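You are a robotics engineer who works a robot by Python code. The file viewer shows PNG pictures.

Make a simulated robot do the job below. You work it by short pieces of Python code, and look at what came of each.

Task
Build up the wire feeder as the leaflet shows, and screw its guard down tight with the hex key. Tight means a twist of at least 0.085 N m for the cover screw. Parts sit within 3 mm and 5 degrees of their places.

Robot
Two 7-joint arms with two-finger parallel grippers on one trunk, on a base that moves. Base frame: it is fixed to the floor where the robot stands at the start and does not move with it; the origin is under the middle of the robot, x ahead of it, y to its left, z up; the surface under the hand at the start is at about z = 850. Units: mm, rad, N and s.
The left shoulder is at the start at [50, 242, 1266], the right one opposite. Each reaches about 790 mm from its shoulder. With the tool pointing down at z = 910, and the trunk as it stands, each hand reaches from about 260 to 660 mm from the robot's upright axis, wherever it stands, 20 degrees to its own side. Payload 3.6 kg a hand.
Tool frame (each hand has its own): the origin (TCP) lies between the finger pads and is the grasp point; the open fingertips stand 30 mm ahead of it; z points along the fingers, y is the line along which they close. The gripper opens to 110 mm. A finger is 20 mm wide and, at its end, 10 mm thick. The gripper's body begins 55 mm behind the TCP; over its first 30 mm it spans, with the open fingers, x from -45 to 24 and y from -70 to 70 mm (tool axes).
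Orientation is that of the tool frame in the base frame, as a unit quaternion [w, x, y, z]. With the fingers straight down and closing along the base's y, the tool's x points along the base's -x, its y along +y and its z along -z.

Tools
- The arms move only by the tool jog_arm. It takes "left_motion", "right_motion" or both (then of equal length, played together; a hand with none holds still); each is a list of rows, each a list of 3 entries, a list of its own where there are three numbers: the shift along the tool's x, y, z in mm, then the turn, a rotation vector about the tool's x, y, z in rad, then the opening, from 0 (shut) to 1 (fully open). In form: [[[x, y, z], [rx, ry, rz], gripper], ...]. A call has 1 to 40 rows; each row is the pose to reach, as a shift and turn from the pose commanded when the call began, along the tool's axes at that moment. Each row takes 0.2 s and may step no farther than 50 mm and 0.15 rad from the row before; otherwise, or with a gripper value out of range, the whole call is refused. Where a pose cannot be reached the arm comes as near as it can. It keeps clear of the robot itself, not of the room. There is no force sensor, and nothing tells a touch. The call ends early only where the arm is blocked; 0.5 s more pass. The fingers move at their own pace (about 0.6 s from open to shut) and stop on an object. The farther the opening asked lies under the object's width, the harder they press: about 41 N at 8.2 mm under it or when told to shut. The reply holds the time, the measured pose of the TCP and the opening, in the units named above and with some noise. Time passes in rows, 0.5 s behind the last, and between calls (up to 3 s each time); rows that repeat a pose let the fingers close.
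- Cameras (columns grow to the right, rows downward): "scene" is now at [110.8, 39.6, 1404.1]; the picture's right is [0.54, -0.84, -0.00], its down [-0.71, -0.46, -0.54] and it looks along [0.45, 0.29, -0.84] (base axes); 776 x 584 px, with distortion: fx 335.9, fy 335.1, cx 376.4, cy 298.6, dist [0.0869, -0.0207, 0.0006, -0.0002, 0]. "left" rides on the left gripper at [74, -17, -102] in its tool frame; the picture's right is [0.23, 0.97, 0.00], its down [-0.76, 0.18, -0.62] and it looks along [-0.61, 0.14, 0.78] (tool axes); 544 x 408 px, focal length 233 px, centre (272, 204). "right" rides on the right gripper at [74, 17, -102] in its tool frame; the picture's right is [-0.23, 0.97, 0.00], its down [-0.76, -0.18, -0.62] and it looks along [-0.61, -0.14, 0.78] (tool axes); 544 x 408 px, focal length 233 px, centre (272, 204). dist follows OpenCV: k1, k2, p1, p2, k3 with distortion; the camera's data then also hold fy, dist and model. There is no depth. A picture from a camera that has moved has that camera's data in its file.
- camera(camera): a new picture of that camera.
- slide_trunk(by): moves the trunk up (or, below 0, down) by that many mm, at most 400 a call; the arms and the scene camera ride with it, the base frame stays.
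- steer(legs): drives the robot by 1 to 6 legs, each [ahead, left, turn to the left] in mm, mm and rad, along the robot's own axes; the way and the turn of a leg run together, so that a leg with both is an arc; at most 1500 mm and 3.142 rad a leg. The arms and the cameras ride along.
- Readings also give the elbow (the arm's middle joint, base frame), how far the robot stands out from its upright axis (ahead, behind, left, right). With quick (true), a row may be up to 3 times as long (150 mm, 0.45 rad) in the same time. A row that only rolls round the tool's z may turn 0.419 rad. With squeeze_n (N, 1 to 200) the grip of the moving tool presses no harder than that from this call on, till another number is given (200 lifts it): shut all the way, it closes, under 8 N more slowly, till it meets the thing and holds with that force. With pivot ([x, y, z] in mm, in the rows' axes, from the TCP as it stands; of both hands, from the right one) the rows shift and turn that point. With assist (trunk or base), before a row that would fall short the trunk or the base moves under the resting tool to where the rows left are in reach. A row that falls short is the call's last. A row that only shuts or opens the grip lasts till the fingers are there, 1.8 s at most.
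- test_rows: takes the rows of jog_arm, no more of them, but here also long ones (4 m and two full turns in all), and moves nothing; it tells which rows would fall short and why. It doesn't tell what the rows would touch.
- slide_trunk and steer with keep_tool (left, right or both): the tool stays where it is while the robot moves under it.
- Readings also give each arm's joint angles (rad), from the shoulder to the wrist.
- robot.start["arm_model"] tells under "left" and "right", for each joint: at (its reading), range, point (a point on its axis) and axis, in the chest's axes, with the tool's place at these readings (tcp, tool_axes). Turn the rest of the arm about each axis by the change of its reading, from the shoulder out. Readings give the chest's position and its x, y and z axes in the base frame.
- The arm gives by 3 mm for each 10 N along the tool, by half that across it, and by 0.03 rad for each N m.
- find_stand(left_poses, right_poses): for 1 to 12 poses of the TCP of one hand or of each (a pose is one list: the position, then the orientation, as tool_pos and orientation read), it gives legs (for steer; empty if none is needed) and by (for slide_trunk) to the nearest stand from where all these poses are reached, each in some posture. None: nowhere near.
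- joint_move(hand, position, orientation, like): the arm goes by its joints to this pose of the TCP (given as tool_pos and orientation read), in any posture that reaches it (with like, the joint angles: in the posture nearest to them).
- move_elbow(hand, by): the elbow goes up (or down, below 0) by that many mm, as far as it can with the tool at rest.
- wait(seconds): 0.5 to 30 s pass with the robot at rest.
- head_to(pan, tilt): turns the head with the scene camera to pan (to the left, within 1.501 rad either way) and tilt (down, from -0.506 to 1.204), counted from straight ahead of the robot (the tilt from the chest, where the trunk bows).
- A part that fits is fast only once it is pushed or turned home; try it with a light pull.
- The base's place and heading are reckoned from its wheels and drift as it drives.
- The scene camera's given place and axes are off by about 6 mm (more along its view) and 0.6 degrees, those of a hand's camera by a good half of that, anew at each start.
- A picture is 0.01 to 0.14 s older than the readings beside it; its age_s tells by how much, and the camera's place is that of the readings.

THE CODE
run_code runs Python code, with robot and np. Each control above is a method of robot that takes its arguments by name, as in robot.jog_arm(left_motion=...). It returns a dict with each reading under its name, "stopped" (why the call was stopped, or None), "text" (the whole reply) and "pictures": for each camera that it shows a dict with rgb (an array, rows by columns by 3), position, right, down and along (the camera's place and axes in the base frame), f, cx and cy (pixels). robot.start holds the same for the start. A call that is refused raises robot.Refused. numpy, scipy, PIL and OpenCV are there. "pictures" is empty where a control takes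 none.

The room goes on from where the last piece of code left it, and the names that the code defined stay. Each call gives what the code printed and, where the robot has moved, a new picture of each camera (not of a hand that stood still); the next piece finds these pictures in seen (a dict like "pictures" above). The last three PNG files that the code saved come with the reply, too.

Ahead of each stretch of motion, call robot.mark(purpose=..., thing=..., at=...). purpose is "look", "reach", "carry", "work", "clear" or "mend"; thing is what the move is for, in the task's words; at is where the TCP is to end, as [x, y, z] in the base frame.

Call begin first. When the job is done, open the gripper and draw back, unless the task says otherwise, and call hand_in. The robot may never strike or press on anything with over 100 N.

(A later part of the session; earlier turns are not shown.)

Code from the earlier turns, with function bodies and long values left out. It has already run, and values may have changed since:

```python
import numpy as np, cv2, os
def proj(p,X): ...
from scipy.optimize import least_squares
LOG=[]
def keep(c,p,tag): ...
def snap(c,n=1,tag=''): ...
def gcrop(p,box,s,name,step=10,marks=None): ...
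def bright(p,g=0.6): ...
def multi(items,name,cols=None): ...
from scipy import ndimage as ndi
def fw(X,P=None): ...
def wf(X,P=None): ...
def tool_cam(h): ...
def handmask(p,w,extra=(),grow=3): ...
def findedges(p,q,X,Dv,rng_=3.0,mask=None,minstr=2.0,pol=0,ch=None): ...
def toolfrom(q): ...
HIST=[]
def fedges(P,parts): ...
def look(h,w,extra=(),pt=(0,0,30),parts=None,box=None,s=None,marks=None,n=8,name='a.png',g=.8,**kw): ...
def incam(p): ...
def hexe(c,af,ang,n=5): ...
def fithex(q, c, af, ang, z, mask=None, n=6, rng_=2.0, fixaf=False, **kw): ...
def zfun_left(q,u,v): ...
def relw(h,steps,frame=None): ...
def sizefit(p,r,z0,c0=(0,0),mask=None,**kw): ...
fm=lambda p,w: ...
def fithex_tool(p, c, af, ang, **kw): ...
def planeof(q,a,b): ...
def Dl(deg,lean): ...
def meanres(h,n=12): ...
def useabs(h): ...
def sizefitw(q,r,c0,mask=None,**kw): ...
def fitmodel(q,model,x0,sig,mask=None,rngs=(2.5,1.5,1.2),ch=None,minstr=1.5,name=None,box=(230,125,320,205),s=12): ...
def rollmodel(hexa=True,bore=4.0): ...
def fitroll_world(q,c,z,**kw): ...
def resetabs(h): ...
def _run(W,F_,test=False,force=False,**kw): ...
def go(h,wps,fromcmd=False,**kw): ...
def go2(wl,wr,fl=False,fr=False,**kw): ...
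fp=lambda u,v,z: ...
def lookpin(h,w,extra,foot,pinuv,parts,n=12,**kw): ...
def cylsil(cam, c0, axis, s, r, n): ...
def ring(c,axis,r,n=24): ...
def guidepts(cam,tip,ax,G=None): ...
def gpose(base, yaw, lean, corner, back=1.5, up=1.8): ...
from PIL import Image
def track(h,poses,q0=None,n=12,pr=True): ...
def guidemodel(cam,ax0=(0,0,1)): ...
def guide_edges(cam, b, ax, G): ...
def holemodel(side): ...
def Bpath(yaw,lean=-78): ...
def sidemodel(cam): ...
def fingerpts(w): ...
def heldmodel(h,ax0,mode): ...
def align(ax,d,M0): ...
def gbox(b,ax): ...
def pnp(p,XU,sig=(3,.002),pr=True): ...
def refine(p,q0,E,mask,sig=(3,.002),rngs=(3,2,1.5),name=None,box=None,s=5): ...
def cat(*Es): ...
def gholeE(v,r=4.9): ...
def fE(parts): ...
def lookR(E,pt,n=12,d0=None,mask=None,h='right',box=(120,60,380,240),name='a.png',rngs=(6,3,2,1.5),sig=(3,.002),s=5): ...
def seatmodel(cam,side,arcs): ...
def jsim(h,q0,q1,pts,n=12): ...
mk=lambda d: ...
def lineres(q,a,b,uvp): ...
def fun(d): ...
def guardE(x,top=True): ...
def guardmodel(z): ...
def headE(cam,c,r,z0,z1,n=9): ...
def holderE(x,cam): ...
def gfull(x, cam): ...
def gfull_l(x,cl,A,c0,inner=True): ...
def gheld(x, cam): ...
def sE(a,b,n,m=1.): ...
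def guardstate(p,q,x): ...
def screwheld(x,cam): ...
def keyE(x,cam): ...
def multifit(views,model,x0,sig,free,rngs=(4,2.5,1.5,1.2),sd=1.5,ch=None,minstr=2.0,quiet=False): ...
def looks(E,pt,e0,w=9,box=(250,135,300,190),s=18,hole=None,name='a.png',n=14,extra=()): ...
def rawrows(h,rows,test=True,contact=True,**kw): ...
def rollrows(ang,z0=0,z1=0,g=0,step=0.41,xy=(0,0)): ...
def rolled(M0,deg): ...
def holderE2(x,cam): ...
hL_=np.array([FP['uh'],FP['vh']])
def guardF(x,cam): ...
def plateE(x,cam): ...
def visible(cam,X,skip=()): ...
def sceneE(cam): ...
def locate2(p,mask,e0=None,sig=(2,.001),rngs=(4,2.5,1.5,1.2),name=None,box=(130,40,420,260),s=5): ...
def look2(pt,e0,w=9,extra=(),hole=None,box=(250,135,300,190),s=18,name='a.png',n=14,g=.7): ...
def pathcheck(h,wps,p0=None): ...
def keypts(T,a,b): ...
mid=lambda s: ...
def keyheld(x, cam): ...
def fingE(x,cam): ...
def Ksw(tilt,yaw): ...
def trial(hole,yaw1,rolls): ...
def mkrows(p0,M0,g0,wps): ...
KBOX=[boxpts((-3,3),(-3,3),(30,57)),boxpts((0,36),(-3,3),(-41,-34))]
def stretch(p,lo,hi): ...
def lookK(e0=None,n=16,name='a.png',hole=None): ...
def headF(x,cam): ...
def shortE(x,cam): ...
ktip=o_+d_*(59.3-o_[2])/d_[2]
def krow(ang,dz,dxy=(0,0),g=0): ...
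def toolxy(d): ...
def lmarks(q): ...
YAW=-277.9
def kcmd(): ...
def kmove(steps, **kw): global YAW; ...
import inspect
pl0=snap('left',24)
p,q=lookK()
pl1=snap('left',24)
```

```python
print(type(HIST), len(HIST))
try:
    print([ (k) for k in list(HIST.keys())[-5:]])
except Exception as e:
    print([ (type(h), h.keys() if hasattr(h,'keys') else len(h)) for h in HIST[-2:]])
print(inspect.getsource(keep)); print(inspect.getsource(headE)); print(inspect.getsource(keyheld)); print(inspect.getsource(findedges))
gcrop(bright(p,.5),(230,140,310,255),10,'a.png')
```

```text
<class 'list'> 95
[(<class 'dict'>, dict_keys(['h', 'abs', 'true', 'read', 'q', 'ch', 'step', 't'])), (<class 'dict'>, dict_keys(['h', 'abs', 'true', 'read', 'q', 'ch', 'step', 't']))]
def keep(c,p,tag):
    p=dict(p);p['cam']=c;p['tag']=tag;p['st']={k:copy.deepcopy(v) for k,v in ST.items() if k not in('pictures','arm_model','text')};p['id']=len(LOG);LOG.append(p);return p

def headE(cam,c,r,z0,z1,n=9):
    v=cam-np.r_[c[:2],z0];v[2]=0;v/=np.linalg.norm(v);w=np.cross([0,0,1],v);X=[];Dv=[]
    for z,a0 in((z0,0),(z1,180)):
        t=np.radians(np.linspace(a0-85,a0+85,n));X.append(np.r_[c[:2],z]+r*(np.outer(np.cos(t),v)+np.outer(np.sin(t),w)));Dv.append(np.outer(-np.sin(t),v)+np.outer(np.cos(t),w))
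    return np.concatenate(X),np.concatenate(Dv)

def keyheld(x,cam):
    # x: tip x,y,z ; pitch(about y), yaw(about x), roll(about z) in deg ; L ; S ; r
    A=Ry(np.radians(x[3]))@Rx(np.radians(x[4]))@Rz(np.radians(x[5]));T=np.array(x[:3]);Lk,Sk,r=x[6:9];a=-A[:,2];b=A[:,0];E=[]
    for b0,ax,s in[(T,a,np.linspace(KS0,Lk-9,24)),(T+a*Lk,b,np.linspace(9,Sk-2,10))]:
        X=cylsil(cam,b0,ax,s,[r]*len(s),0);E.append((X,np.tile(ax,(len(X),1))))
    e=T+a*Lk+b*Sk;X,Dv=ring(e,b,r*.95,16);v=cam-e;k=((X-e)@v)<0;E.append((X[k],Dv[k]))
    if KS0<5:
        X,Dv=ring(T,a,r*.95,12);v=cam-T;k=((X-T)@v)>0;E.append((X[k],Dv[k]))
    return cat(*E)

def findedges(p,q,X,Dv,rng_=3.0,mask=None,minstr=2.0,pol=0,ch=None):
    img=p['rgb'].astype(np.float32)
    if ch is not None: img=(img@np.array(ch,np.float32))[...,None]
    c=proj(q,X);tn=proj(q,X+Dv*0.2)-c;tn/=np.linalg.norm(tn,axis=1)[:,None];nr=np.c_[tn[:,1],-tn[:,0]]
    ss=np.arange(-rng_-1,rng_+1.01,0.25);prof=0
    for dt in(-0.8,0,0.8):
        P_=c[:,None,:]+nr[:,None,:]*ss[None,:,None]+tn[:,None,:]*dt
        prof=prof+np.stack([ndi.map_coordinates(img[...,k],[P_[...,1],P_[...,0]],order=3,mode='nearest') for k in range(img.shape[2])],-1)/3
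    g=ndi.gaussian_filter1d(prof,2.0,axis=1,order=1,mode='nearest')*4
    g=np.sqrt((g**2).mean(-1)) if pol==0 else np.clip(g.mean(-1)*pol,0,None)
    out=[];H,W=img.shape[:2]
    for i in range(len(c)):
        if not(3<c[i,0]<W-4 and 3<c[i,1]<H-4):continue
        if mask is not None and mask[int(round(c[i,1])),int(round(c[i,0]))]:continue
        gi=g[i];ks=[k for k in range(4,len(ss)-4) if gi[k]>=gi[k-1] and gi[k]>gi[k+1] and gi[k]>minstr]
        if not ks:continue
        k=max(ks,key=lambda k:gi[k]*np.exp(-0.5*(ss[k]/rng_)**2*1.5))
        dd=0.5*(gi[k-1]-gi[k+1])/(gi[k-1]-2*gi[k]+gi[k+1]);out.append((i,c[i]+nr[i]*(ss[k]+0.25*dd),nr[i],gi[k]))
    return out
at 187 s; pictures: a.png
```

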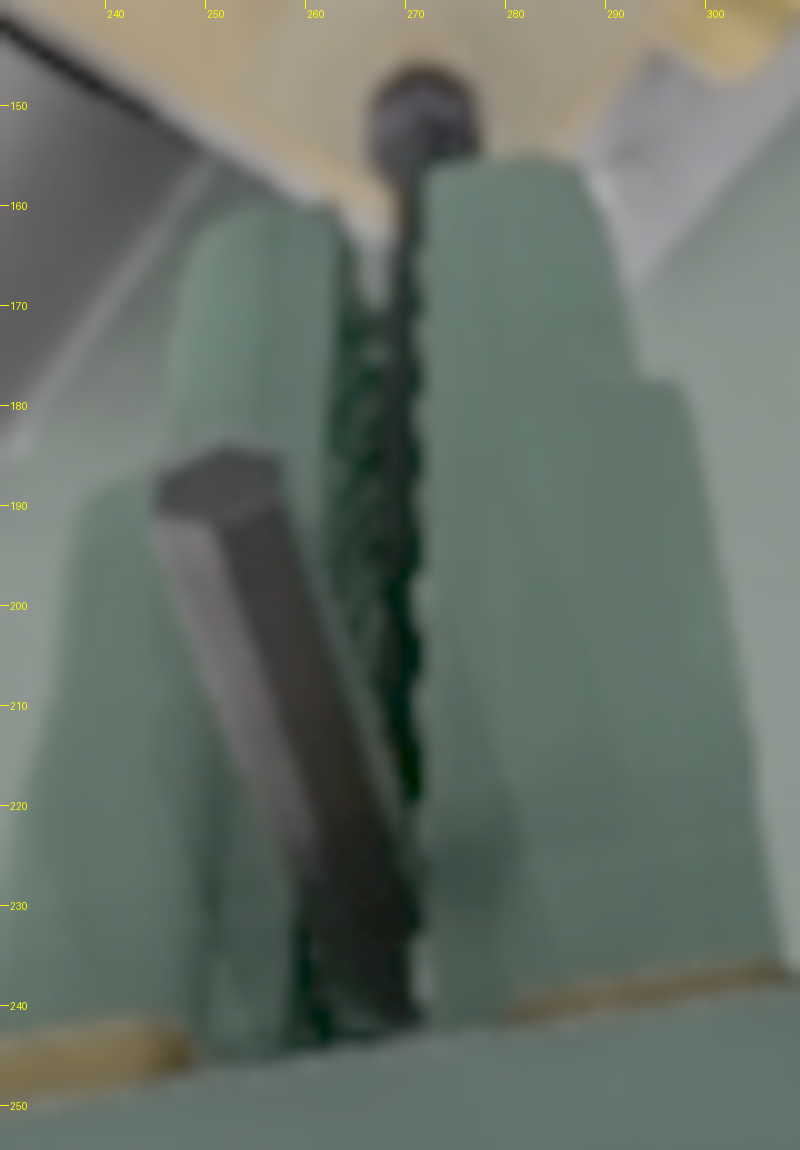

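```python
def gk(p):
    im=p['rgb'].astype(np.float32);s=im.sum(2)+12
    return (im[...,1]-im[...,0])/s*3   # greenness, independent of the light
def keyg(p):
    g=gk(p);ref=KREF
    ys,xs=np.mgrid[180:200,240:262]
    def f(d): 
        a=ndi.map_coordinates(ndi.gaussian_filter(g,0.8),[ys+d[1],xs+d[0]],order=1);b=ref[180:200,240:262]
        return ((a-a.mean())/a.std()-(b-b.mean())/b.std()).ravel()
    best=min(((np.sum(f([dx,dy])**2),dx,dy) for dx in range(-30,31,2) for dy in(-2,0,2)))
    so=least_squares(f,[best[1]+.01,best[2]+.01],diff_step=None,x_scale=1,jac='3-point');return so.x,np.sqrt(np.mean(so.fun**2))
KREF=ndi.gaussian_filter(gk(p),0.8)
for pp in [a for a in LOG if a['cam']=='right'][-26:]:
    d,r=keyg(pp);print(pp['id'],pp['st']['clock'],pp['st']['right_width'],d.round(2),round(r,2))
# px per degree
cam=tool_cam('right',np.zeros(3),np.eye(3)) if False else None
```

```text
106 134.8 8.8 [19.72 -2.  ] 0.88
108 135.7 8.8 [19.54  7.71] 0.83
110 136.9 8.7 [19.51  6.91] 0.84
112 139.9 8.7 [19.51  7.53] 0.85
114 142.2 8.7 [19.27 -6.82] 0.66
115 142.2 8.7 [19.28 -6.77] 0.66
116 146.2 18.5 [ 15.65 -13.67] 1.07
117 147.6 8.5 [19.53 -7.01] 0.82
118 151.0 8.6 [19.52 -7.89] 0.62
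119 151.6 8.6 [19.49 -8.26] 0.63
120 152.4 8.5 [19.63 -7.96] 0.65
121 153.6 8.5 [19.69 -8.73] 0.64
122 154.4 8.7 [20.14 -7.64] 0.6
123 156.4 8.7 [20.3  7.1] 0.84
125 161.6 25.7 [25.13 -3.51] 1.04
127 163.4 4.7 [ 0.87 -1.32] 0.48
129 170.9 4.6 [1.43 1.34] 0.37
130 170.9 4.6 [1.47 1.34] 0.37
133 171.7 4.6 [1.33 1.13] 0.35
134 174.3 4.6 [2.11 2.4 ] 0.49
135 177.1 4.6 [ 0.27 -0.19] 0.17
137 181.6 4.6 [0.2  0.04] 0.1
138 181.6 4.6 [0.23 0.08] 0.1
139 182.5 4.6 [0.34 0.14] 0.13
140 184.1 4.6 [1.26 1.27] 0.31
142 187.2 4.6 [-0.  0.] 0.0
at 187 s; pictures: none, as the robot has not moved
```

```python
SK=np.array([16.85,73.1])
def reset(ztop,y0=49.5,y1=2,dep=3.8,d=(0,0)):
    c=kcmd();u_,v_=SK+d
    kmove([(YAW+2.5,c[0],c[1],c[2]+1.5,1),(YAW+2.5,u_,v_,ztop+3,2),(y0,u_,v_,ztop+3,0),(y0,u_,v_,ztop+.3,1),(y0,u_,v_,ztop-dep+.8,2),(y1,u_,v_,ztop-dep,4)])
robot.mark(purpose='work',thing='left cover screw, turned with the hex key',at=[float(a) for a in fw([*SK,925.3+59.3])])
reset(929.1)
p,q=lookK();print(keyg(p))
```

```text
!! right joints allow a turn about the tool's z of: [5.585, -0.873]
right true [321.7  404.32 987.67] yaw 14.85 | off [1.95 1.1  3.08] deg [-0.03  0.06 -0.06] | read-true [-0.8  -0.42 -1.47] w 4.6 q [ 1.81 -0.3  -1.96  1.58 -1.8   1.35 -2.08] t 192.7
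locate2 n 176 58 med 0.20 [-2.25 -1.18 -0.73] [0.03 0.02 0.05] sd [0.18 0.18 0.14]
TIP [ 16.46  73.25 927.62] cmd [ 16.85  73.1  925.3 ] diff [-0.39  0.15  2.32] yaw 2.28 yaw lag -0.01 lean [ 0.18 -0.07]
(array([0.88, 1.2 ]), np.float32(0.25382283))
at 193 s; pictures: scene, right, a.png
```

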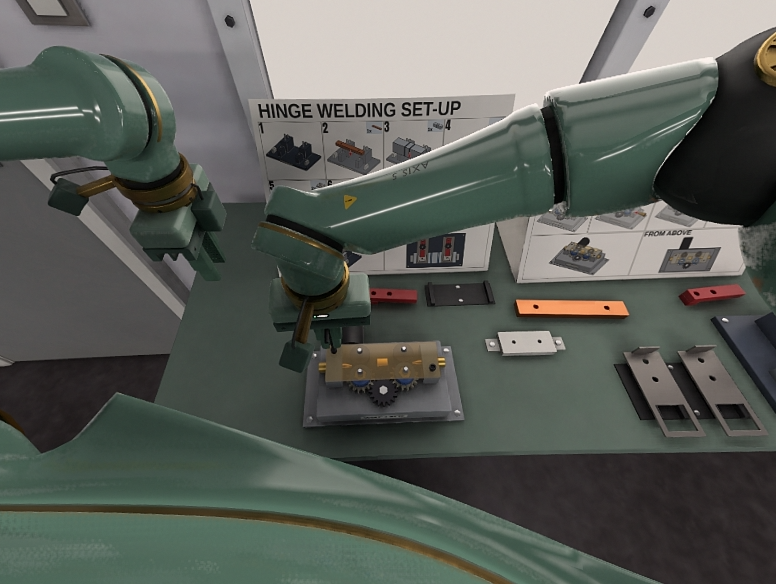

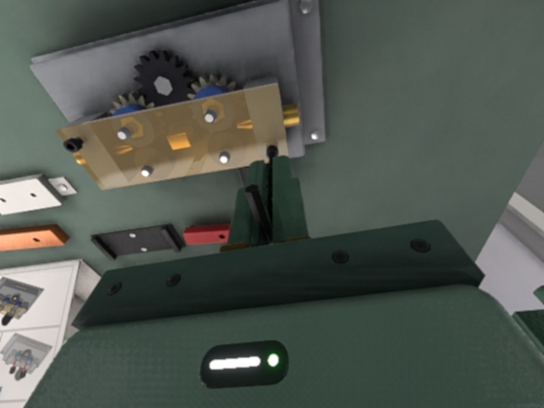

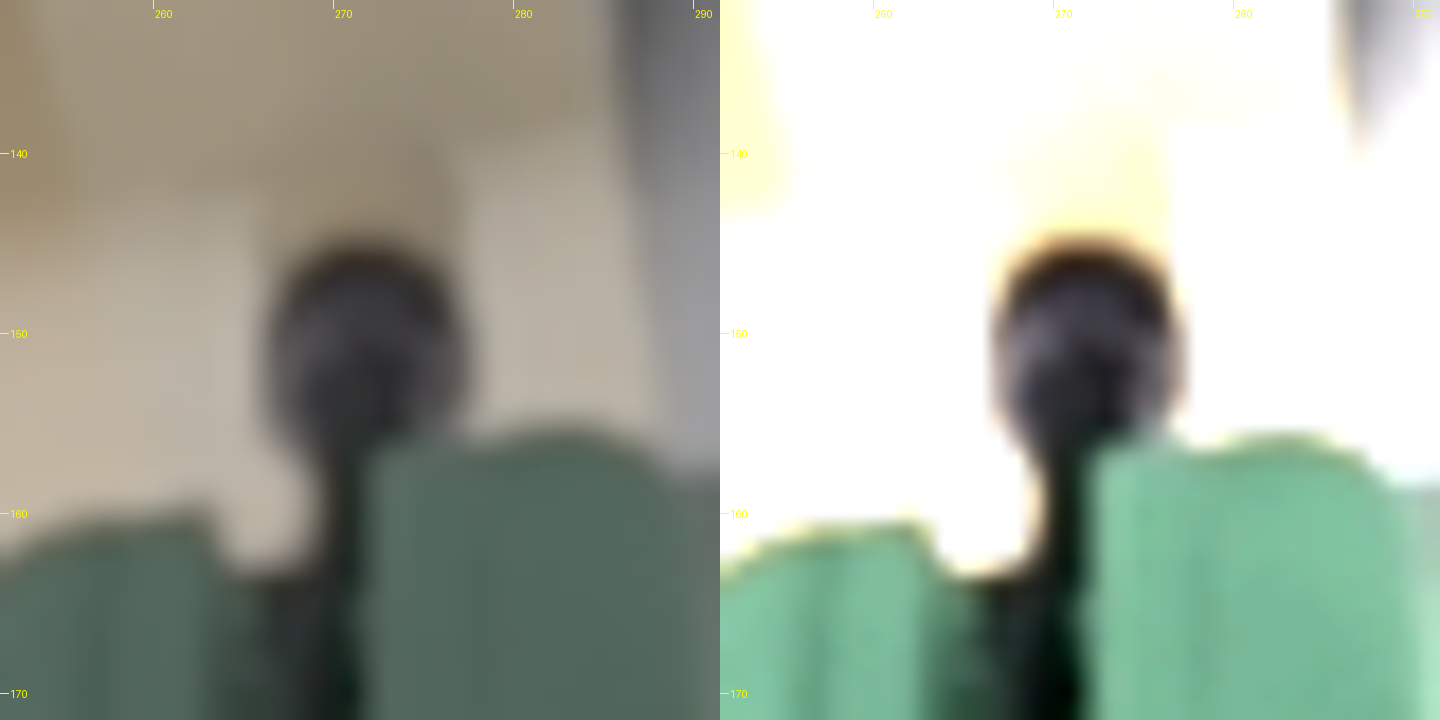

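```python
KP=[]
def headz(p,q,hole,r=4.3,h=5.3,show=None):
    # near lower arc of the head; the axis is fitted from the arc's sides only across the view
    cam=q['position'];z=923.5;lat=0.
    c0=fw([hole[0],hole[1],0]);v=cam-c0;v[2]=0;v/=np.linalg.norm(v);w=np.cross([0,0,1],v)
    def arc(x):
        t=np.radians(np.linspace(-100,100,21));c=np.r_[c0[:2],x[0]]+w*x[1]
        return c+x[2]*(np.outer(np.cos(t),v)+np.outer(np.sin(t),w)),np.outer(-np.sin(t),v)+np.outer(np.cos(t),w)
    x=np.array([z,0,r])
    for rg in(3,1.5,1):
        X,Dv=arc(x);f=findedges(p,q,X,Dv,rg,None,minstr=6);i=[a[0] for a in f];U=np.array([a[1] for a in f]);N=np.array([a[2] for a in f])
        x=least_squares(lambda x:np.r_[((proj(q,arc(x)[0][i])-U)*N).sum(1),(x[2]-r)*20],x,loss='soft_l1',f_scale=.2).x
    return x
kmove([(-313.5,*SK,924.6,0)])
p,q=lookK();print(keyg(p));KP.append((p,q))
for i in(135,137,139,140,142):
    pp=LOG[i];qq=locate2(pp,handmask(pp,5,KBOX,grow=2));print(i,headz(pp,qq,hL_))
for pp in LOG[143:]:
    if pp['cam']=='right':
        qq=locate2(pp,handmask(pp,5,KBOX,grow=2));print(pp['id'],headz(pp,qq,hL_))
```

```text
!! right joints allow a turn about the tool's z of: [0.0, -6.283]
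right true [321.37 403.91 986.6 ] yaw 59.14 | off [0.97 1.35 2.7 ] deg [ 0.16  0.07 -0.26] | read-true [-1.27 -0.71 -1.3 ] w 4.6 q [ 1.26 -0.21 -1.5   1.59 -2.7   2.13  3.01] t 196.0
locate2 n 120 41 med 0.16 [-1.27 -2.05  0.07] [-0.04 -0.04  0.07] sd [0.17 0.18 0.14]
TIP [ 16.41  72.59 927.37] cmd [ 16.85  73.1  924.6 ] diff [-0.44 -0.51  2.77] yaw 46.59 yaw lag -0.20 lean [0.25 0.02]
(array([0.03, 0.19]), np.float32(0.090415105))
locate2 n 78 30 med 0.18 [-0.38 -1.08  0.07] [-0.03 -0.05  0.08] sd [0.19 0.19 0.21]
135 [923.55   0.04   4.3 ]
locate2 n 118 41 med 0.15 [-1.69 -2.11  0.32] [-0.03 -0.05  0.03] sd [0.18 0.19 0.16]
137 [923.38  -0.09   4.3 ]
locate2 n 110 42 med 0.16 [-1.05 -2.61  0.52] [ 0.   -0.03  0.02] sd [0.18 0.18 0.16]
139 [923.33  -0.08   4.3 ]
locate2 n 174 53 med 0.16 [-1.68 -0.69  1.05] [ 0.   -0.03  0.06] sd [0.19 0.2  0.15]
140 [923.58  -0.12   4.3 ]
locate2 n 114 39 med 0.17 [-1.21 -1.17  0.23] [ 0.   -0.04  0.03] sd [0.17 0.18 0.15]
142 [923.24   0.02   4.3 ]
locate2 n 176 58 med 0.20 [-2.25 -1.18 -0.73] [0.03 0.02 0.05] sd [0.18 0.18 0.14]
144 [923.    -0.04   4.3 ]
locate2 n 120 41 med 0.16 [-1.27 -2.05  0.07] [-0.04 -0.04  0.07] sd [0.17 0.18 0.14]
145 [922.3  -0.    4.3]
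at 196 s; pictures: scene, right, a.png
```

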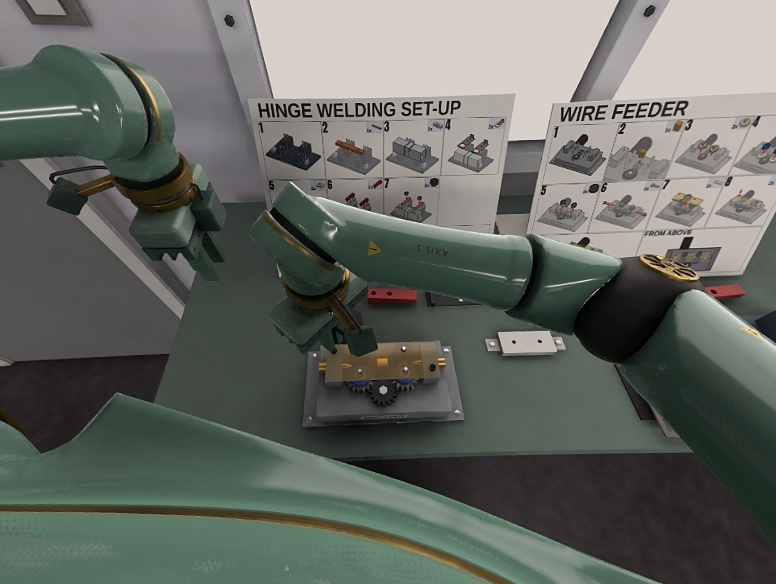

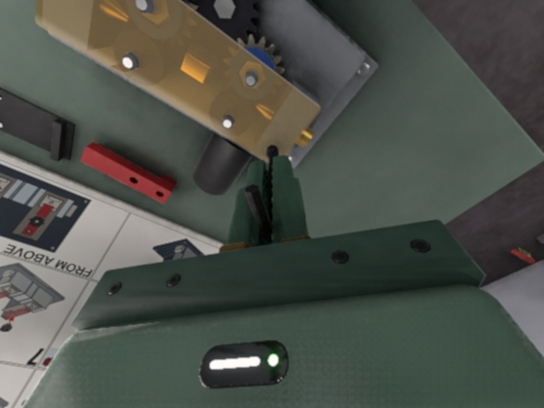

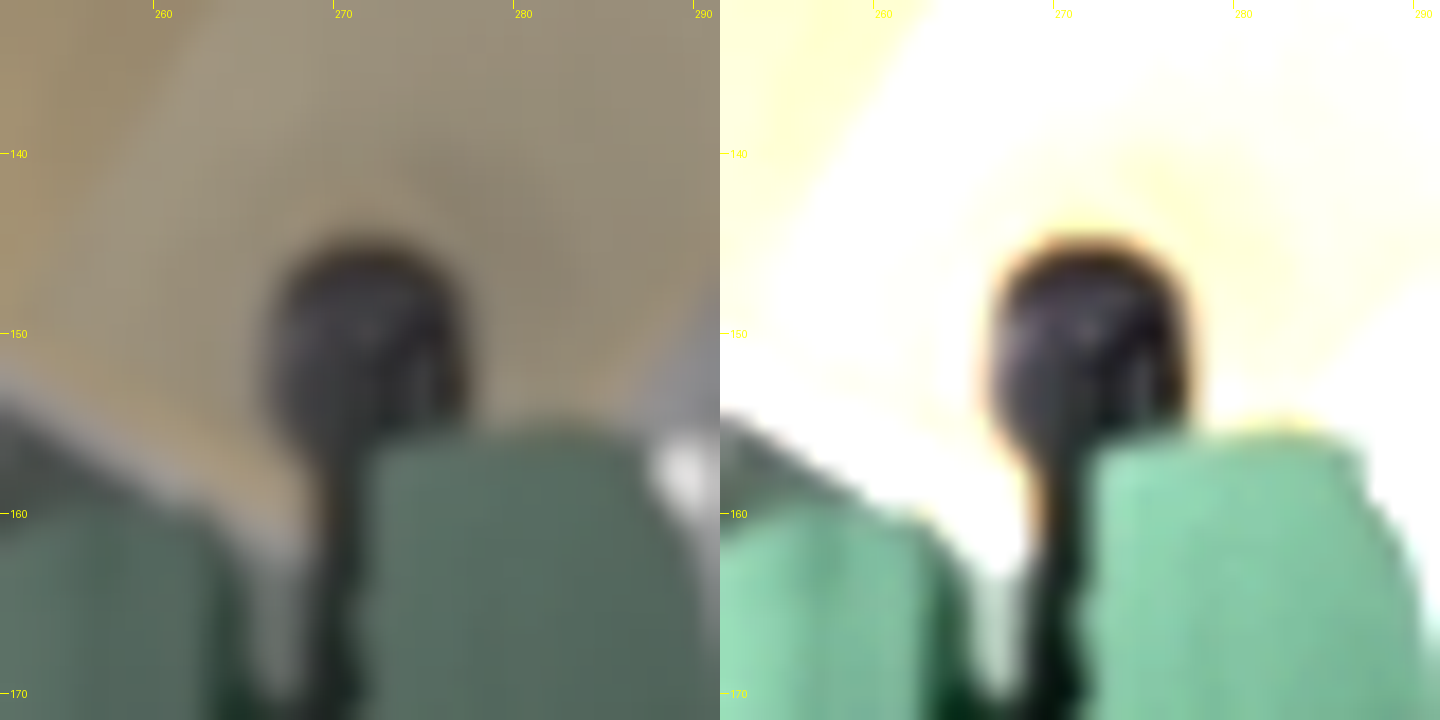

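```python
pl2=snap('left',24)
for pp in [a for a in LOG if a['cam']=='left'][-7:]:
    print(pp['id'],pp['st']['clock'])
L_=[a for a in LOG if a['cam']=='left' and a['st']['clock']>170]
multi([(bright(a,.7),(160,212,188,234),16) for a in L_],'a.png',cols=4)
gcrop(bright(pl2,.7),(0,0,544,408),2,'b.png')
```

```text
109 135.7
111 136.9
132 170.9
136 177.1
141 184.1
143 187.2
146 196.0
at 196 s; pictures: a.png, b.png
```

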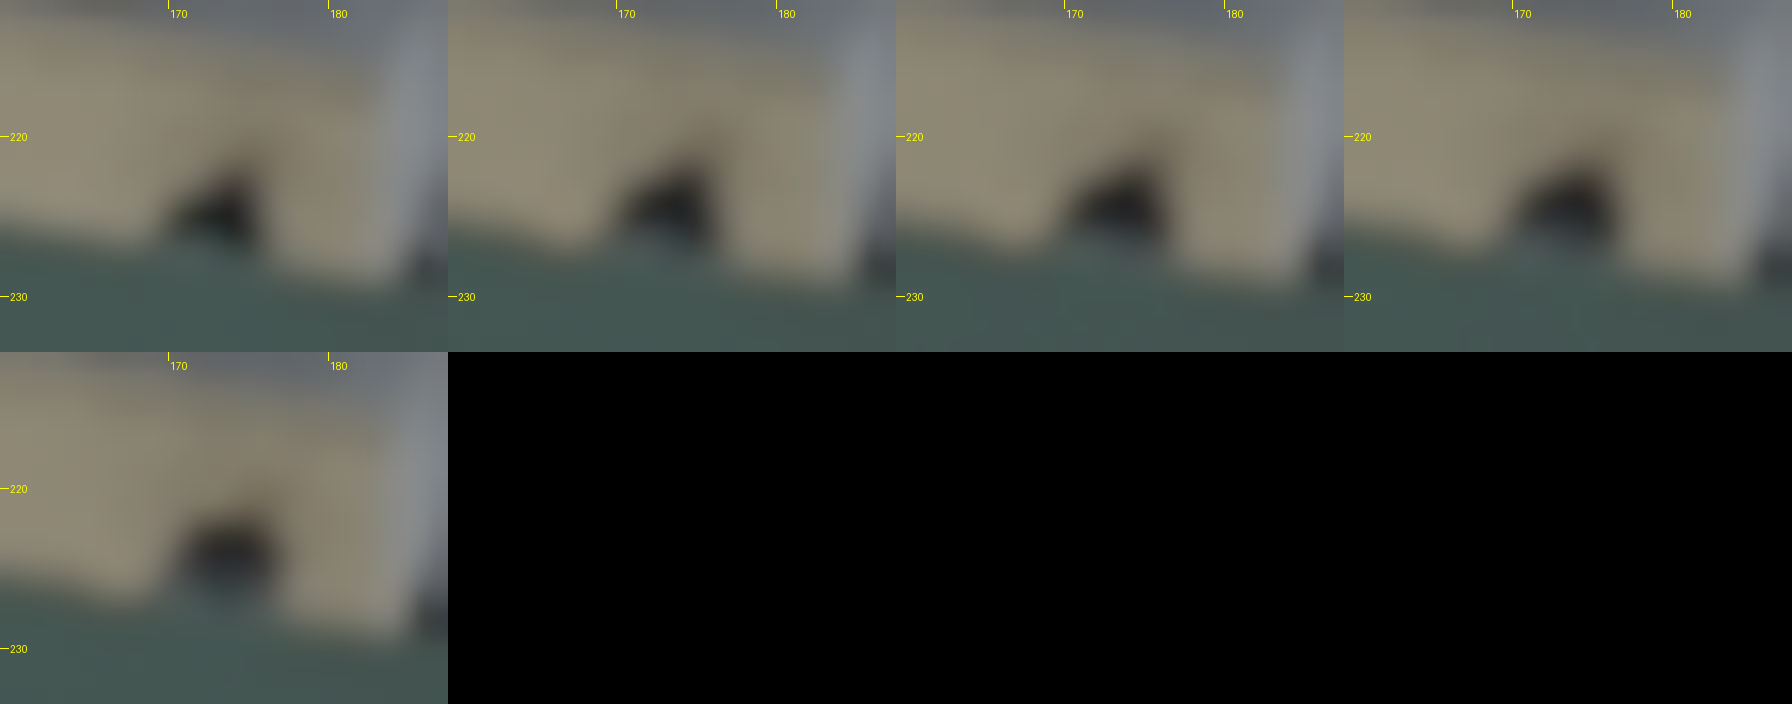

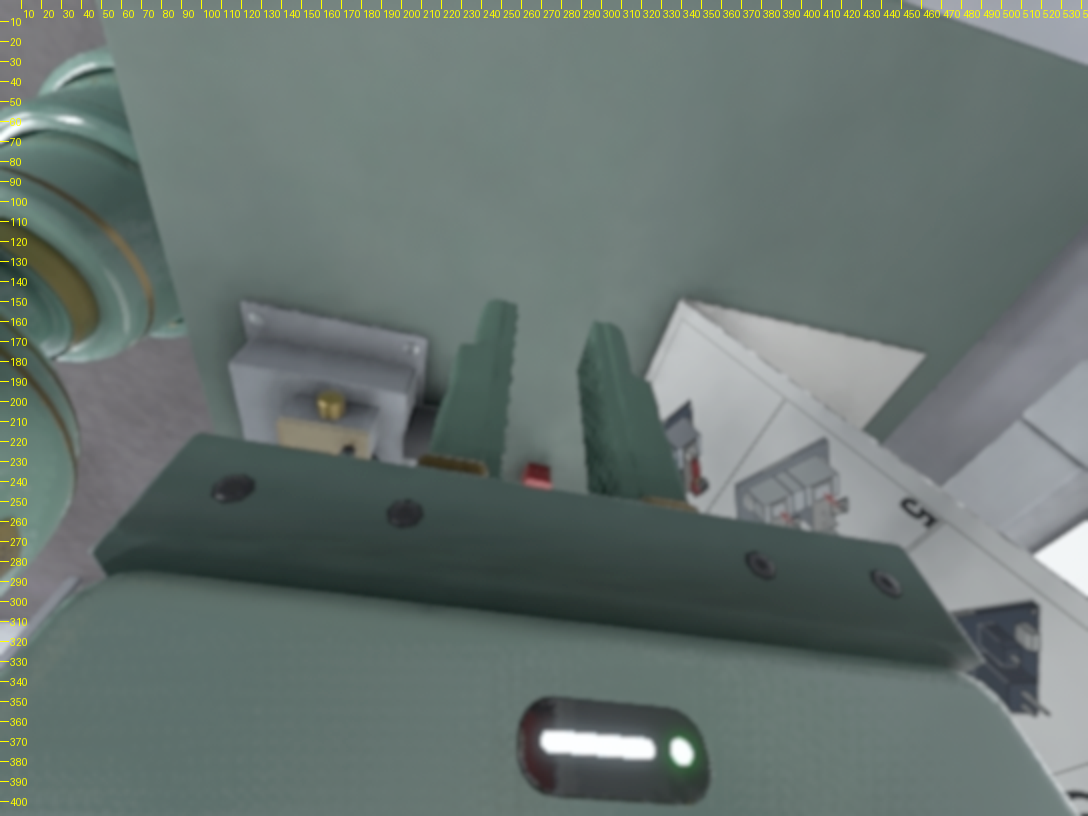

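```python
def sil(q,hole,zb,r,h,box,ss=8,rs=2.5,zg=919.9,du=(0,0)):
    x0,y0,x1,y1=box;m=np.zeros(((y1-y0)*ss,(x1-x0)*ss),np.uint8);t=np.linspace(0,2*np.pi,40,endpoint=False);c=fw([hole[0],hole[1],0])
    for rr,za,zc in((r,zb,zb+h),(rs,zg,max(zb,zg+.01))):
        X=np.array([[c[0]+rr*np.cos(a),c[1]+rr*np.sin(a),z] for a in t for z in(za,zc)]);U=((proj(q,X)+du-[x0,y0]+.5)*ss-.5)
        cv2.fillConvexPoly(m,cv2.convexHull(np.int32((U*16).round())),255,cv2.LINE_AA,4)
    return m.astype(np.float32)/255
def silfit(p,q,hole,valid,fix={},x0=None,name=None,R_=11,gam=1.0):
    c=proj(q,fw([hole[0],hole[1],924.])[None])[0].round().astype(int);box=(c[0]-R_,c[1]-R_,c[0]+R_,c[1]+R_)
    im=(p['rgb'][box[1]:box[3],box[0]:box[2]].astype(np.float32)[...,0]/255)**gam*255;ys,xs=np.mgrid[box[1]:box[3],box[0]:box[2]];ok=valid(xs,ys,c)
    names=['zb','r','h','sg'];v=dict(zb=922.5,r=4.25,h=5.,sg=.8);v.update(x0 or{});v.update(fix);fr=[n for n in names if n not in fix]
    def model(x):
        w=dict(v);w.update(zip(fr,x));a=ndi.gaussian_filter(sil(q,hole,w['zb'],w['r'],w['h'],box),8*abs(w['sg']));a=a.reshape(2*R_,8,2*R_,8).mean((1,3))
        X,Y=(xs-c[0])/8,(ys-c[1])/8;A=np.stack([(1-a),(1-a)*X,(1-a)*Y,(1-a)*X*X,a,a*Y],-1);co=np.linalg.lstsq(A[ok],im[ok],rcond=None)[0];return A@co
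    f=lambda x:(model(x)-im)[ok]
    def jac(x): return np.stack([(f(x+d)-f(x-d))/(2*.08) for d in np.eye(len(x))*.08],1)
    so=least_squares(f,[v[n] for n in fr],jac,loss='soft_l1',f_scale=4,max_nfev=25)
    if name:
        o=np.concatenate([im,np.where(ok,model(so.x),0),128+4*(im-model(so.x))*ok],1);Image.fromarray(np.clip(o,0,255).astype(np.uint8)).resize((o.shape[1]*16,o.shape[0]*16),0).save(name)
    return dict(zip(fr,so.x.round(2))),round(float(np.sqrt(np.mean(so.fun**2))),2)
QQ={}
def qof(pp):
    if pp['id'] not in QQ:
        import io,contextlib
        with contextlib.redirect_stdout(io.StringIO()): QQ[pp['id']]=locate2(pp,handmask(pp,5 if pp['cam']=='right' else 22,KBOX if pp['cam']=='right' else (),grow=2))
    return QQ[pp['id']]
vR=lambda xs,ys,c:(ys<c[1]-0.5)&(np.hypot(xs-c[0],ys-c[1]+1)<9)
for pp in LOG[129:]:
    if pp['cam']=='right':
        print(pp['id'],pp['st']['clock'],silfit(pp,qof(pp),hL_,vR,fix=dict(h=5.),name='a.png'),silfit(pp,qof(pp),hL_,vR,fix=dict(h=5.,r=4.25)))
```

```text
129 170.9 ({'zb': np.float64(922.13), 'r': np.float64(4.08), 'sg': np.float64(0.95)}, 5.15) ({'zb': np.float64(922.59), 'sg': np.float64(1.03)}, 5.32)
130 170.9 ({'zb': np.float64(922.14), 'r': np.float64(4.07), 'sg': np.float64(0.95)}, 5.06) ({'zb': np.float64(922.62), 'sg': np.float64(1.03)}, 5.21)
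133 171.7 ({'zb': np.float64(922.48), 'r': np.float64(4.14), 'sg': np.float64(0.97)}, 5.34) ({'zb': np.float64(922.74), 'sg': np.float64(1.01)}, 5.4)
134 174.3 ({'zb': np.float64(923.18), 'r': np.float64(4.18), 'sg': np.float64(0.83)}, 4.4) ({'zb': np.float64(923.3), 'sg': np.float64(0.84)}, 4.47)
135 177.1 ({'zb': np.float64(923.06), 'r': np.float64(4.16), 'sg': np.float64(0.94)}, 3.76) ({'zb': np.float64(923.33), 'sg': np.float64(0.96)}, 3.79)
137 181.6 ({'zb': np.float64(923.13), 'r': np.float64(4.25), 'sg': np.float64(0.78)}, 4.0) ({'zb': np.float64(923.15), 'sg': np.float64(0.78)}, 3.99)
138 181.6 ({'zb': np.float64(923.06), 'r': np.float64(4.25), 'sg': np.float64(0.77)}, 3.98) ({'zb': np.float64(923.11), 'sg': np.float64(0.77)}, 3.98)
139 182.5 ({'zb': np.float64(923.34), 'r': np.float64(4.32), 'sg': np.float64(0.87)}, 3.36) ({'zb': np.float64(923.16), 'sg': np.float64(0.85)}, 3.36)
140 184.1 ({'zb': np.float64(923.44), 'r': np.float64(4.33), 'sg': np.float64(0.85)}, 3.65) ({'zb': np.float64(923.25), 'sg': np.float64(0.82)}, 3.72)
142 187.2 ({'zb': np.float64(923.49), 'r': np.float64(4.42), 'sg': np.float64(0.82)}, 2.86) ({'zb': np.float64(923.08), 'sg': np.float64(0.78)}, 3.02)
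144 192.7 ({'zb': np.float64(922.78), 'r': np.float64(4.33), 'sg': np.float64(0.86)}, 5.16) ({'zb': np.float64(922.61), 'sg': np.float64(0.83)}, 5.24)
145 196.0 ({'zb': np.float64(922.68), 'r': np.float64(4.48), 'sg': np.float64(0.82)}, 3.74) ({'zb': np.float64(922.17), 'sg': np.float64(0.77)}, 3.93)
at 196 s; pictures: a.png
```

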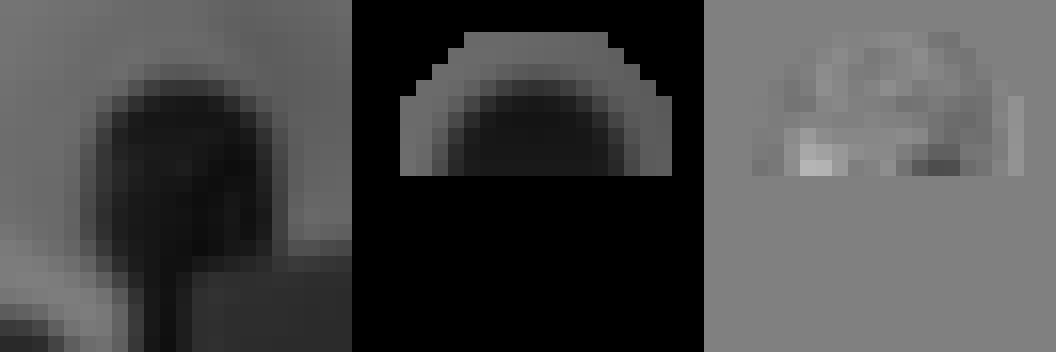

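```python
R_ids=[pp for pp in LOG[129:] if pp['cam']=='right']
its=[]
for pp in R_ids:
    qq=qof(pp);c=fw([*hL_,0]);t=np.linspace(0,2*np.pi,12,endpoint=False)
    X=np.array([[c[0]+2.5*np.cos(a),c[1]+2.5*np.sin(a),919.9] for a in t]);cc=proj(qq,fw([*hL_,924.])[None])[0].round().astype(int)
    its.append((bright(pp,.7),(cc[0]-12,cc[1]-13,cc[0]+12,cc[1]+11),19,proj(qq,X)))
multi(its,'a.png',cols=4)
```

```text
at 196 s; pictures: a.png
```

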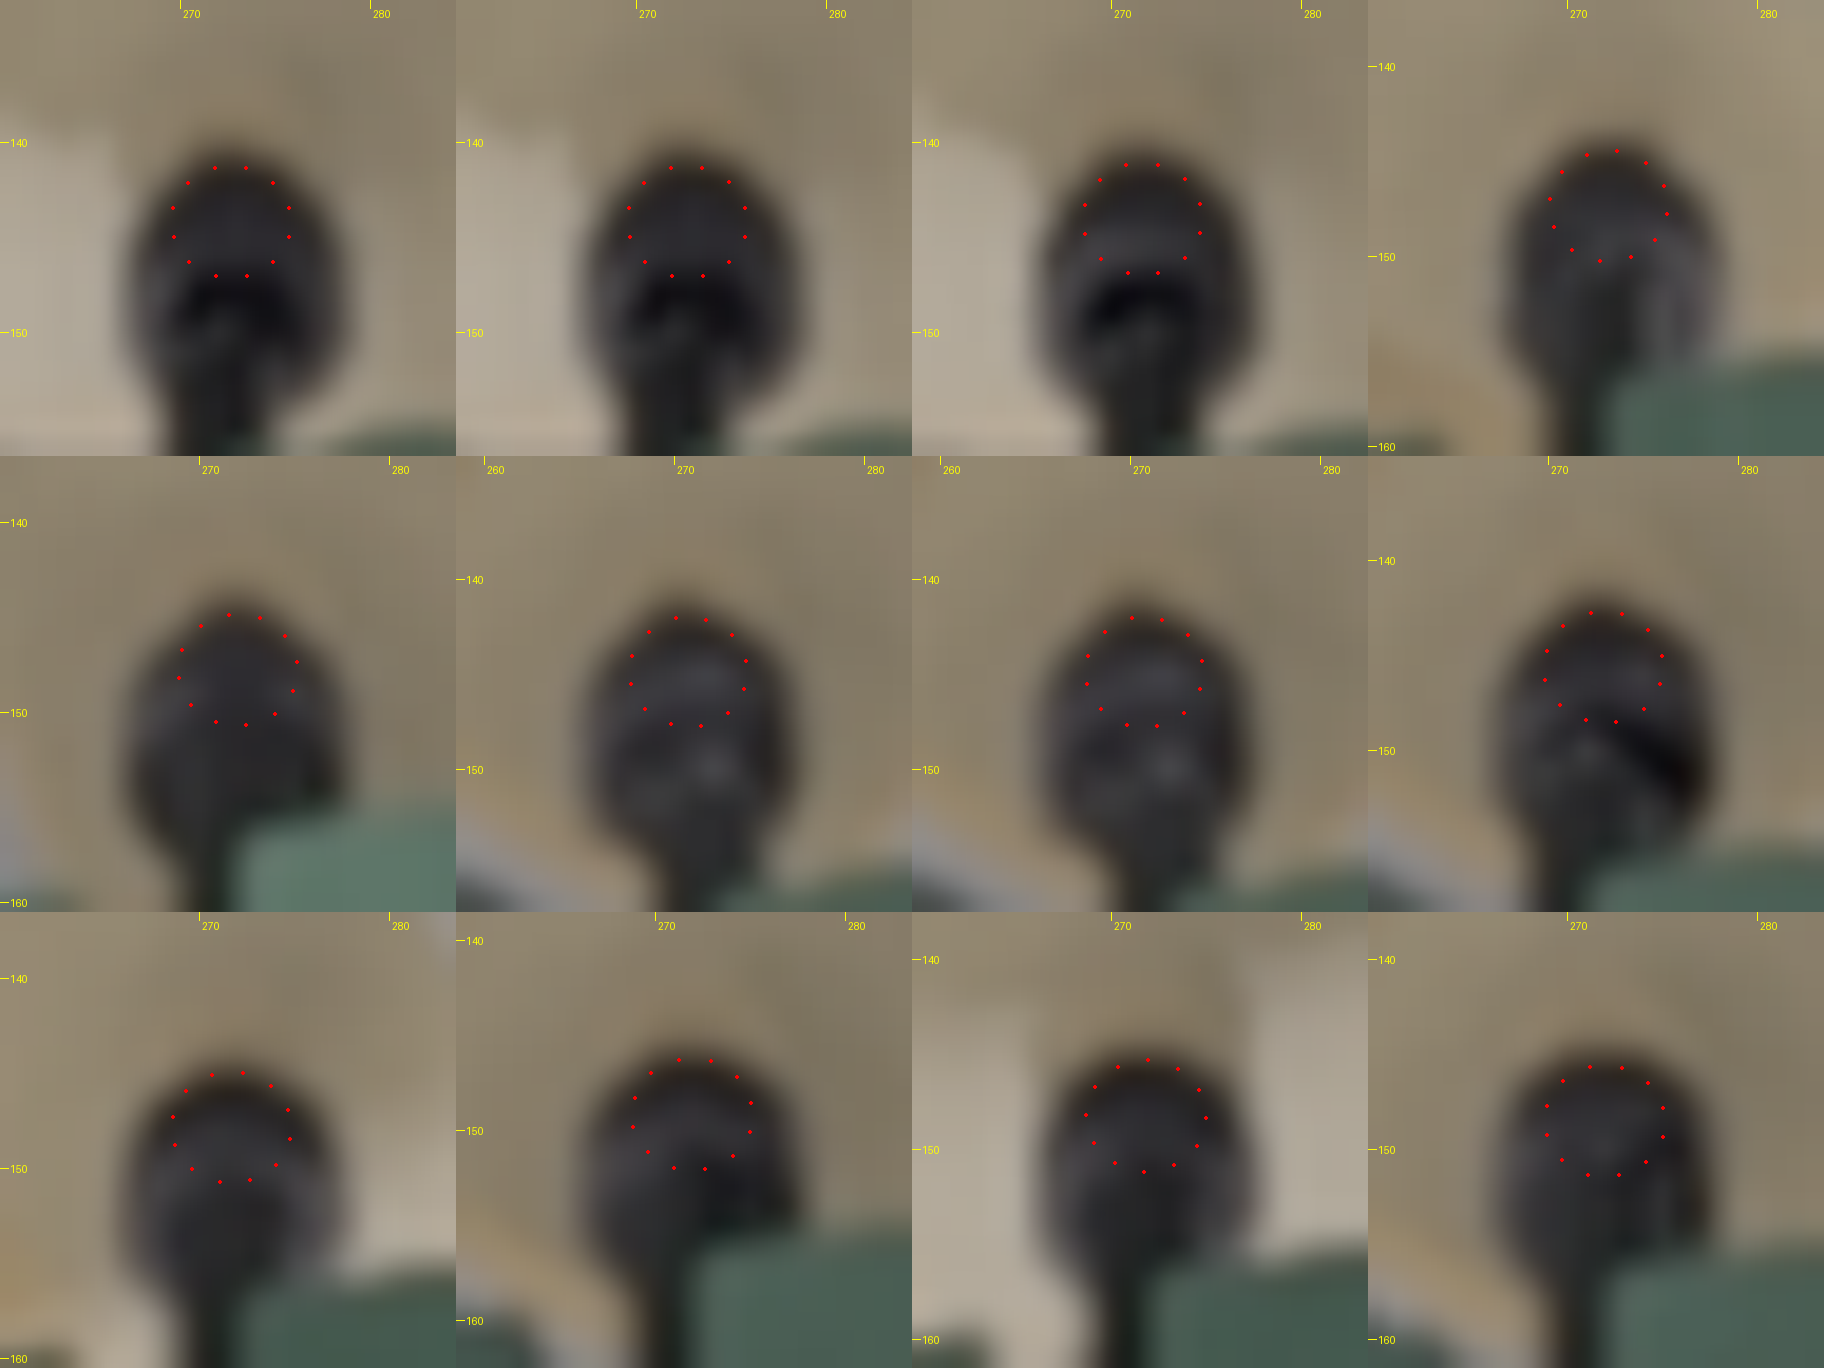

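```python
robot.mark(purpose='work',thing='left cover screw, turned with the hex key',at=[float(a) for a in fw([*SK,923+59.3])])
reset(928.2,y0=48.5,dep=5.0)
p,q=lookK(name=None);print(keyg(p))
tip=wf(toolfrom(q)[0]+toolfrom(q)[1]@ktip)
if tip[2]<927.7:
    kmove([(-313.5,*SK,922.6,0)])
    p,q=lookK();print(keyg(p));QQ[p['id']]=q;print(silfit(p,q,hL_,vR,fix=dict(h=5.,r=4.25)),headz(p,q,hL_))
```

```text
!! right joints allow a turn about the tool's z of: [5.585, -0.873]
right true [321.65 404.43 986.82] yaw 14.76 | off [1.9  1.21 4.32] deg [-0.35 -0.13 -0.15] | read-true [ 0.55 -0.63  0.98] w 4.6 q [ 1.82 -0.31 -1.96  1.58 -1.8   1.35 -2.07] t 201.5
locate2 n 173 56 med 0.19 [-1.26 -1.48  0.01] [ 0.07 -0.01  0.01] sd [0.18 0.18 0.14]
TIP [ 17.53  72.52 927.55] cmd [ 16.85  73.1  923.2 ] diff [ 0.68 -0.58  4.35] yaw 2.15 yaw lag -0.14 lean [ 0.33 -0.4 ]
(array([1.23, 1.39]), np.float32(0.2833359))
!! right joints allow a turn about the tool's z of: [0.0, -6.283]
right true [320.89 403.85 982.21] yaw 58.96 | off [0.49 1.3  0.31] deg [ 0.45 -0.18 -0.45] | read-true [-0.29 -0.45  0.29] w 4.6 q [ 1.26 -0.21 -1.51  1.6  -2.71  2.12  3.02] t 204.6
locate2 n 121 38 med 0.18 [-1.25 -2.21  0.95] [-0.02 -0.11  0.  ] sd [0.17 0.17 0.14]
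TIP [ 16.51  72.66 923.97] cmd [ 16.85  73.1  922.6 ] diff [-0.34 -0.44  1.37] yaw 46.34 yaw lag -0.45 lean [0.64 0.26]
(array([-0.11,  0.04]), np.float32(0.07407132))
({'zb': np.float64(921.31), 'sg': np.float64(0.7)}, 4.37) [921.38   0.04   4.3 ]
at 205 s; pictures: scene, right, a.png
```

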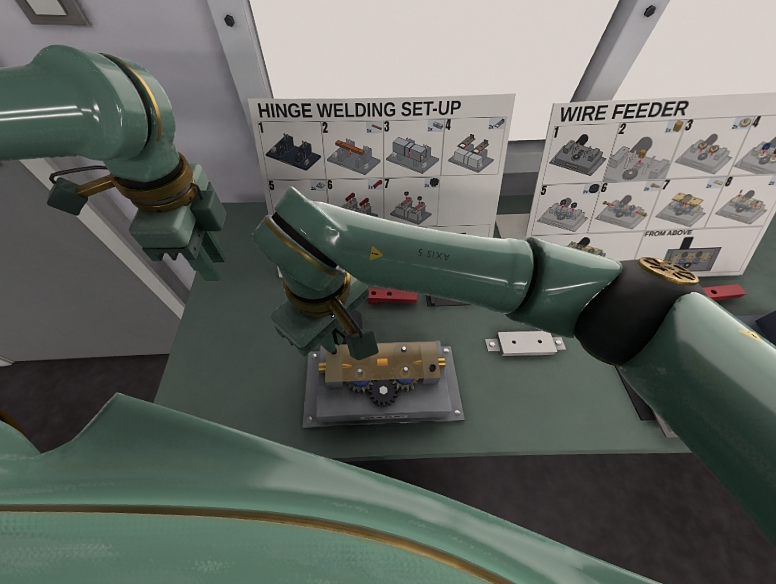

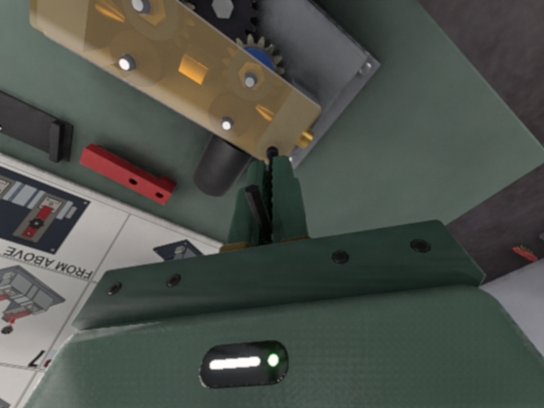

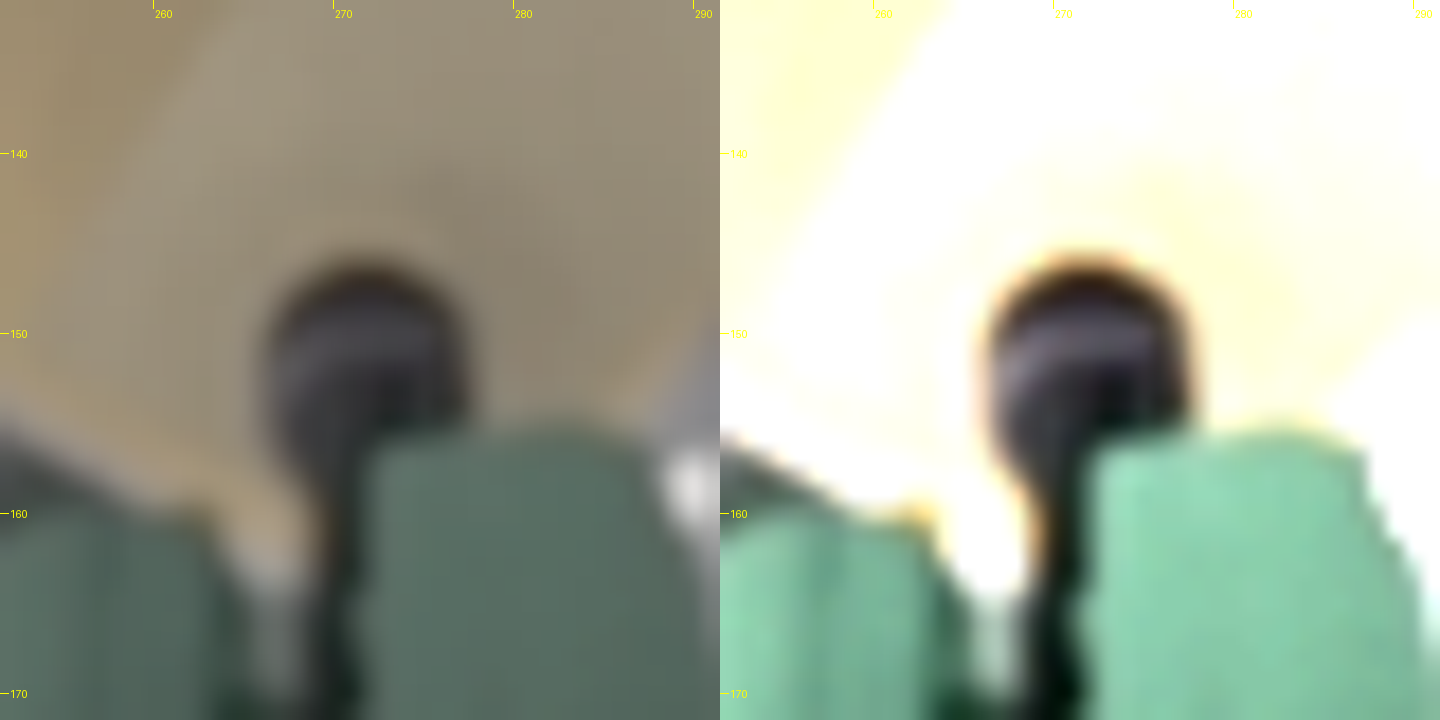

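```python
def tipof(q):
    t,M=toolfrom(q);return wf(t+M@ktip)
SK=np.array([16.8,73.15])
robot.mark(purpose='work',thing='left cover screw, turned with the hex key',at=[float(a) for a in fw([*SK,922+59.3])])
reset(927.4,y0=48.5,dep=5.0)
p,q=lookK(name=None);print(keyg(p));QQ[p['id']]=q;print(silfit(p,q,hL_,vR,fix=dict(h=5.,r=4.25)),headz(p,q,hL_))
if tipof(q)[2]<926.9:
    kmove([(-313.5,*SK,921.8,0)])
    p,q=lookK();print(keyg(p));QQ[p['id']]=q;print(silfit(p,q,hL_,vR,fix=dict(h=5.,r=4.25)),headz(p,q,hL_))
```

```text
!! right joints allow a turn about the tool's z of: [5.585, -0.873]
right true [321.1  403.27 983.16] yaw 14.52 | off [1.4  0.02 1.47] deg [ 0.13  0.29 -0.38] | read-true [ 0.9   1.43 -0.76] w 4.6 q [ 1.81 -0.3  -1.96  1.59 -1.8   1.35 -2.06] t 210.3
locate2 n 177 58 med 0.21 [-1.39 -0.34 -0.66] [ 0.03  0.   -0.01] sd [0.17 0.17 0.13]
TIP [ 16.49  73.1  923.21] cmd [ 16.8   73.15 922.4 ] diff [-0.31 -0.05  0.81] yaw 1.89 yaw lag -0.39 lean [-0.    0.13]
(array([0.73, 1.44]), np.float32(0.2960021))
({'zb': np.float64(920.92), 'sg': np.float64(0.8)}, 5.55) [921.15   0.06   4.31]
!! right joints allow a turn about the tool's z of: [0.0, -6.283]
right true [321.18 403.63 980.69] yaw 58.72 | off [ 0.83  1.04 -0.41] deg [ 0.16  0.52 -0.69] | read-true [-0.18 -0.03 -0.09] w 4.6 q [ 1.25 -0.21 -1.51  1.57 -2.7   2.12  3.02] t 213.5
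locate2 n 122 36 med 0.18 [-0.68 -1.71  1.32] [-0.02 -0.1   0.02] sd [0.17 0.17 0.14]
TIP [ 16.59  72.64 922.79] cmd [ 16.8   73.15 921.8 ] diff [-0.21 -0.51  0.99] yaw 46.12 yaw lag -0.67 lean [-0.12  0.14]
(array([-0.03,  0.18]), np.float32(0.07405934))
({'zb': np.float64(920.45), 'sg': np.float64(0.71)}, 4.23) [920.5    0.08   4.3 ]
at 213 s; pictures: scene, a.png
```

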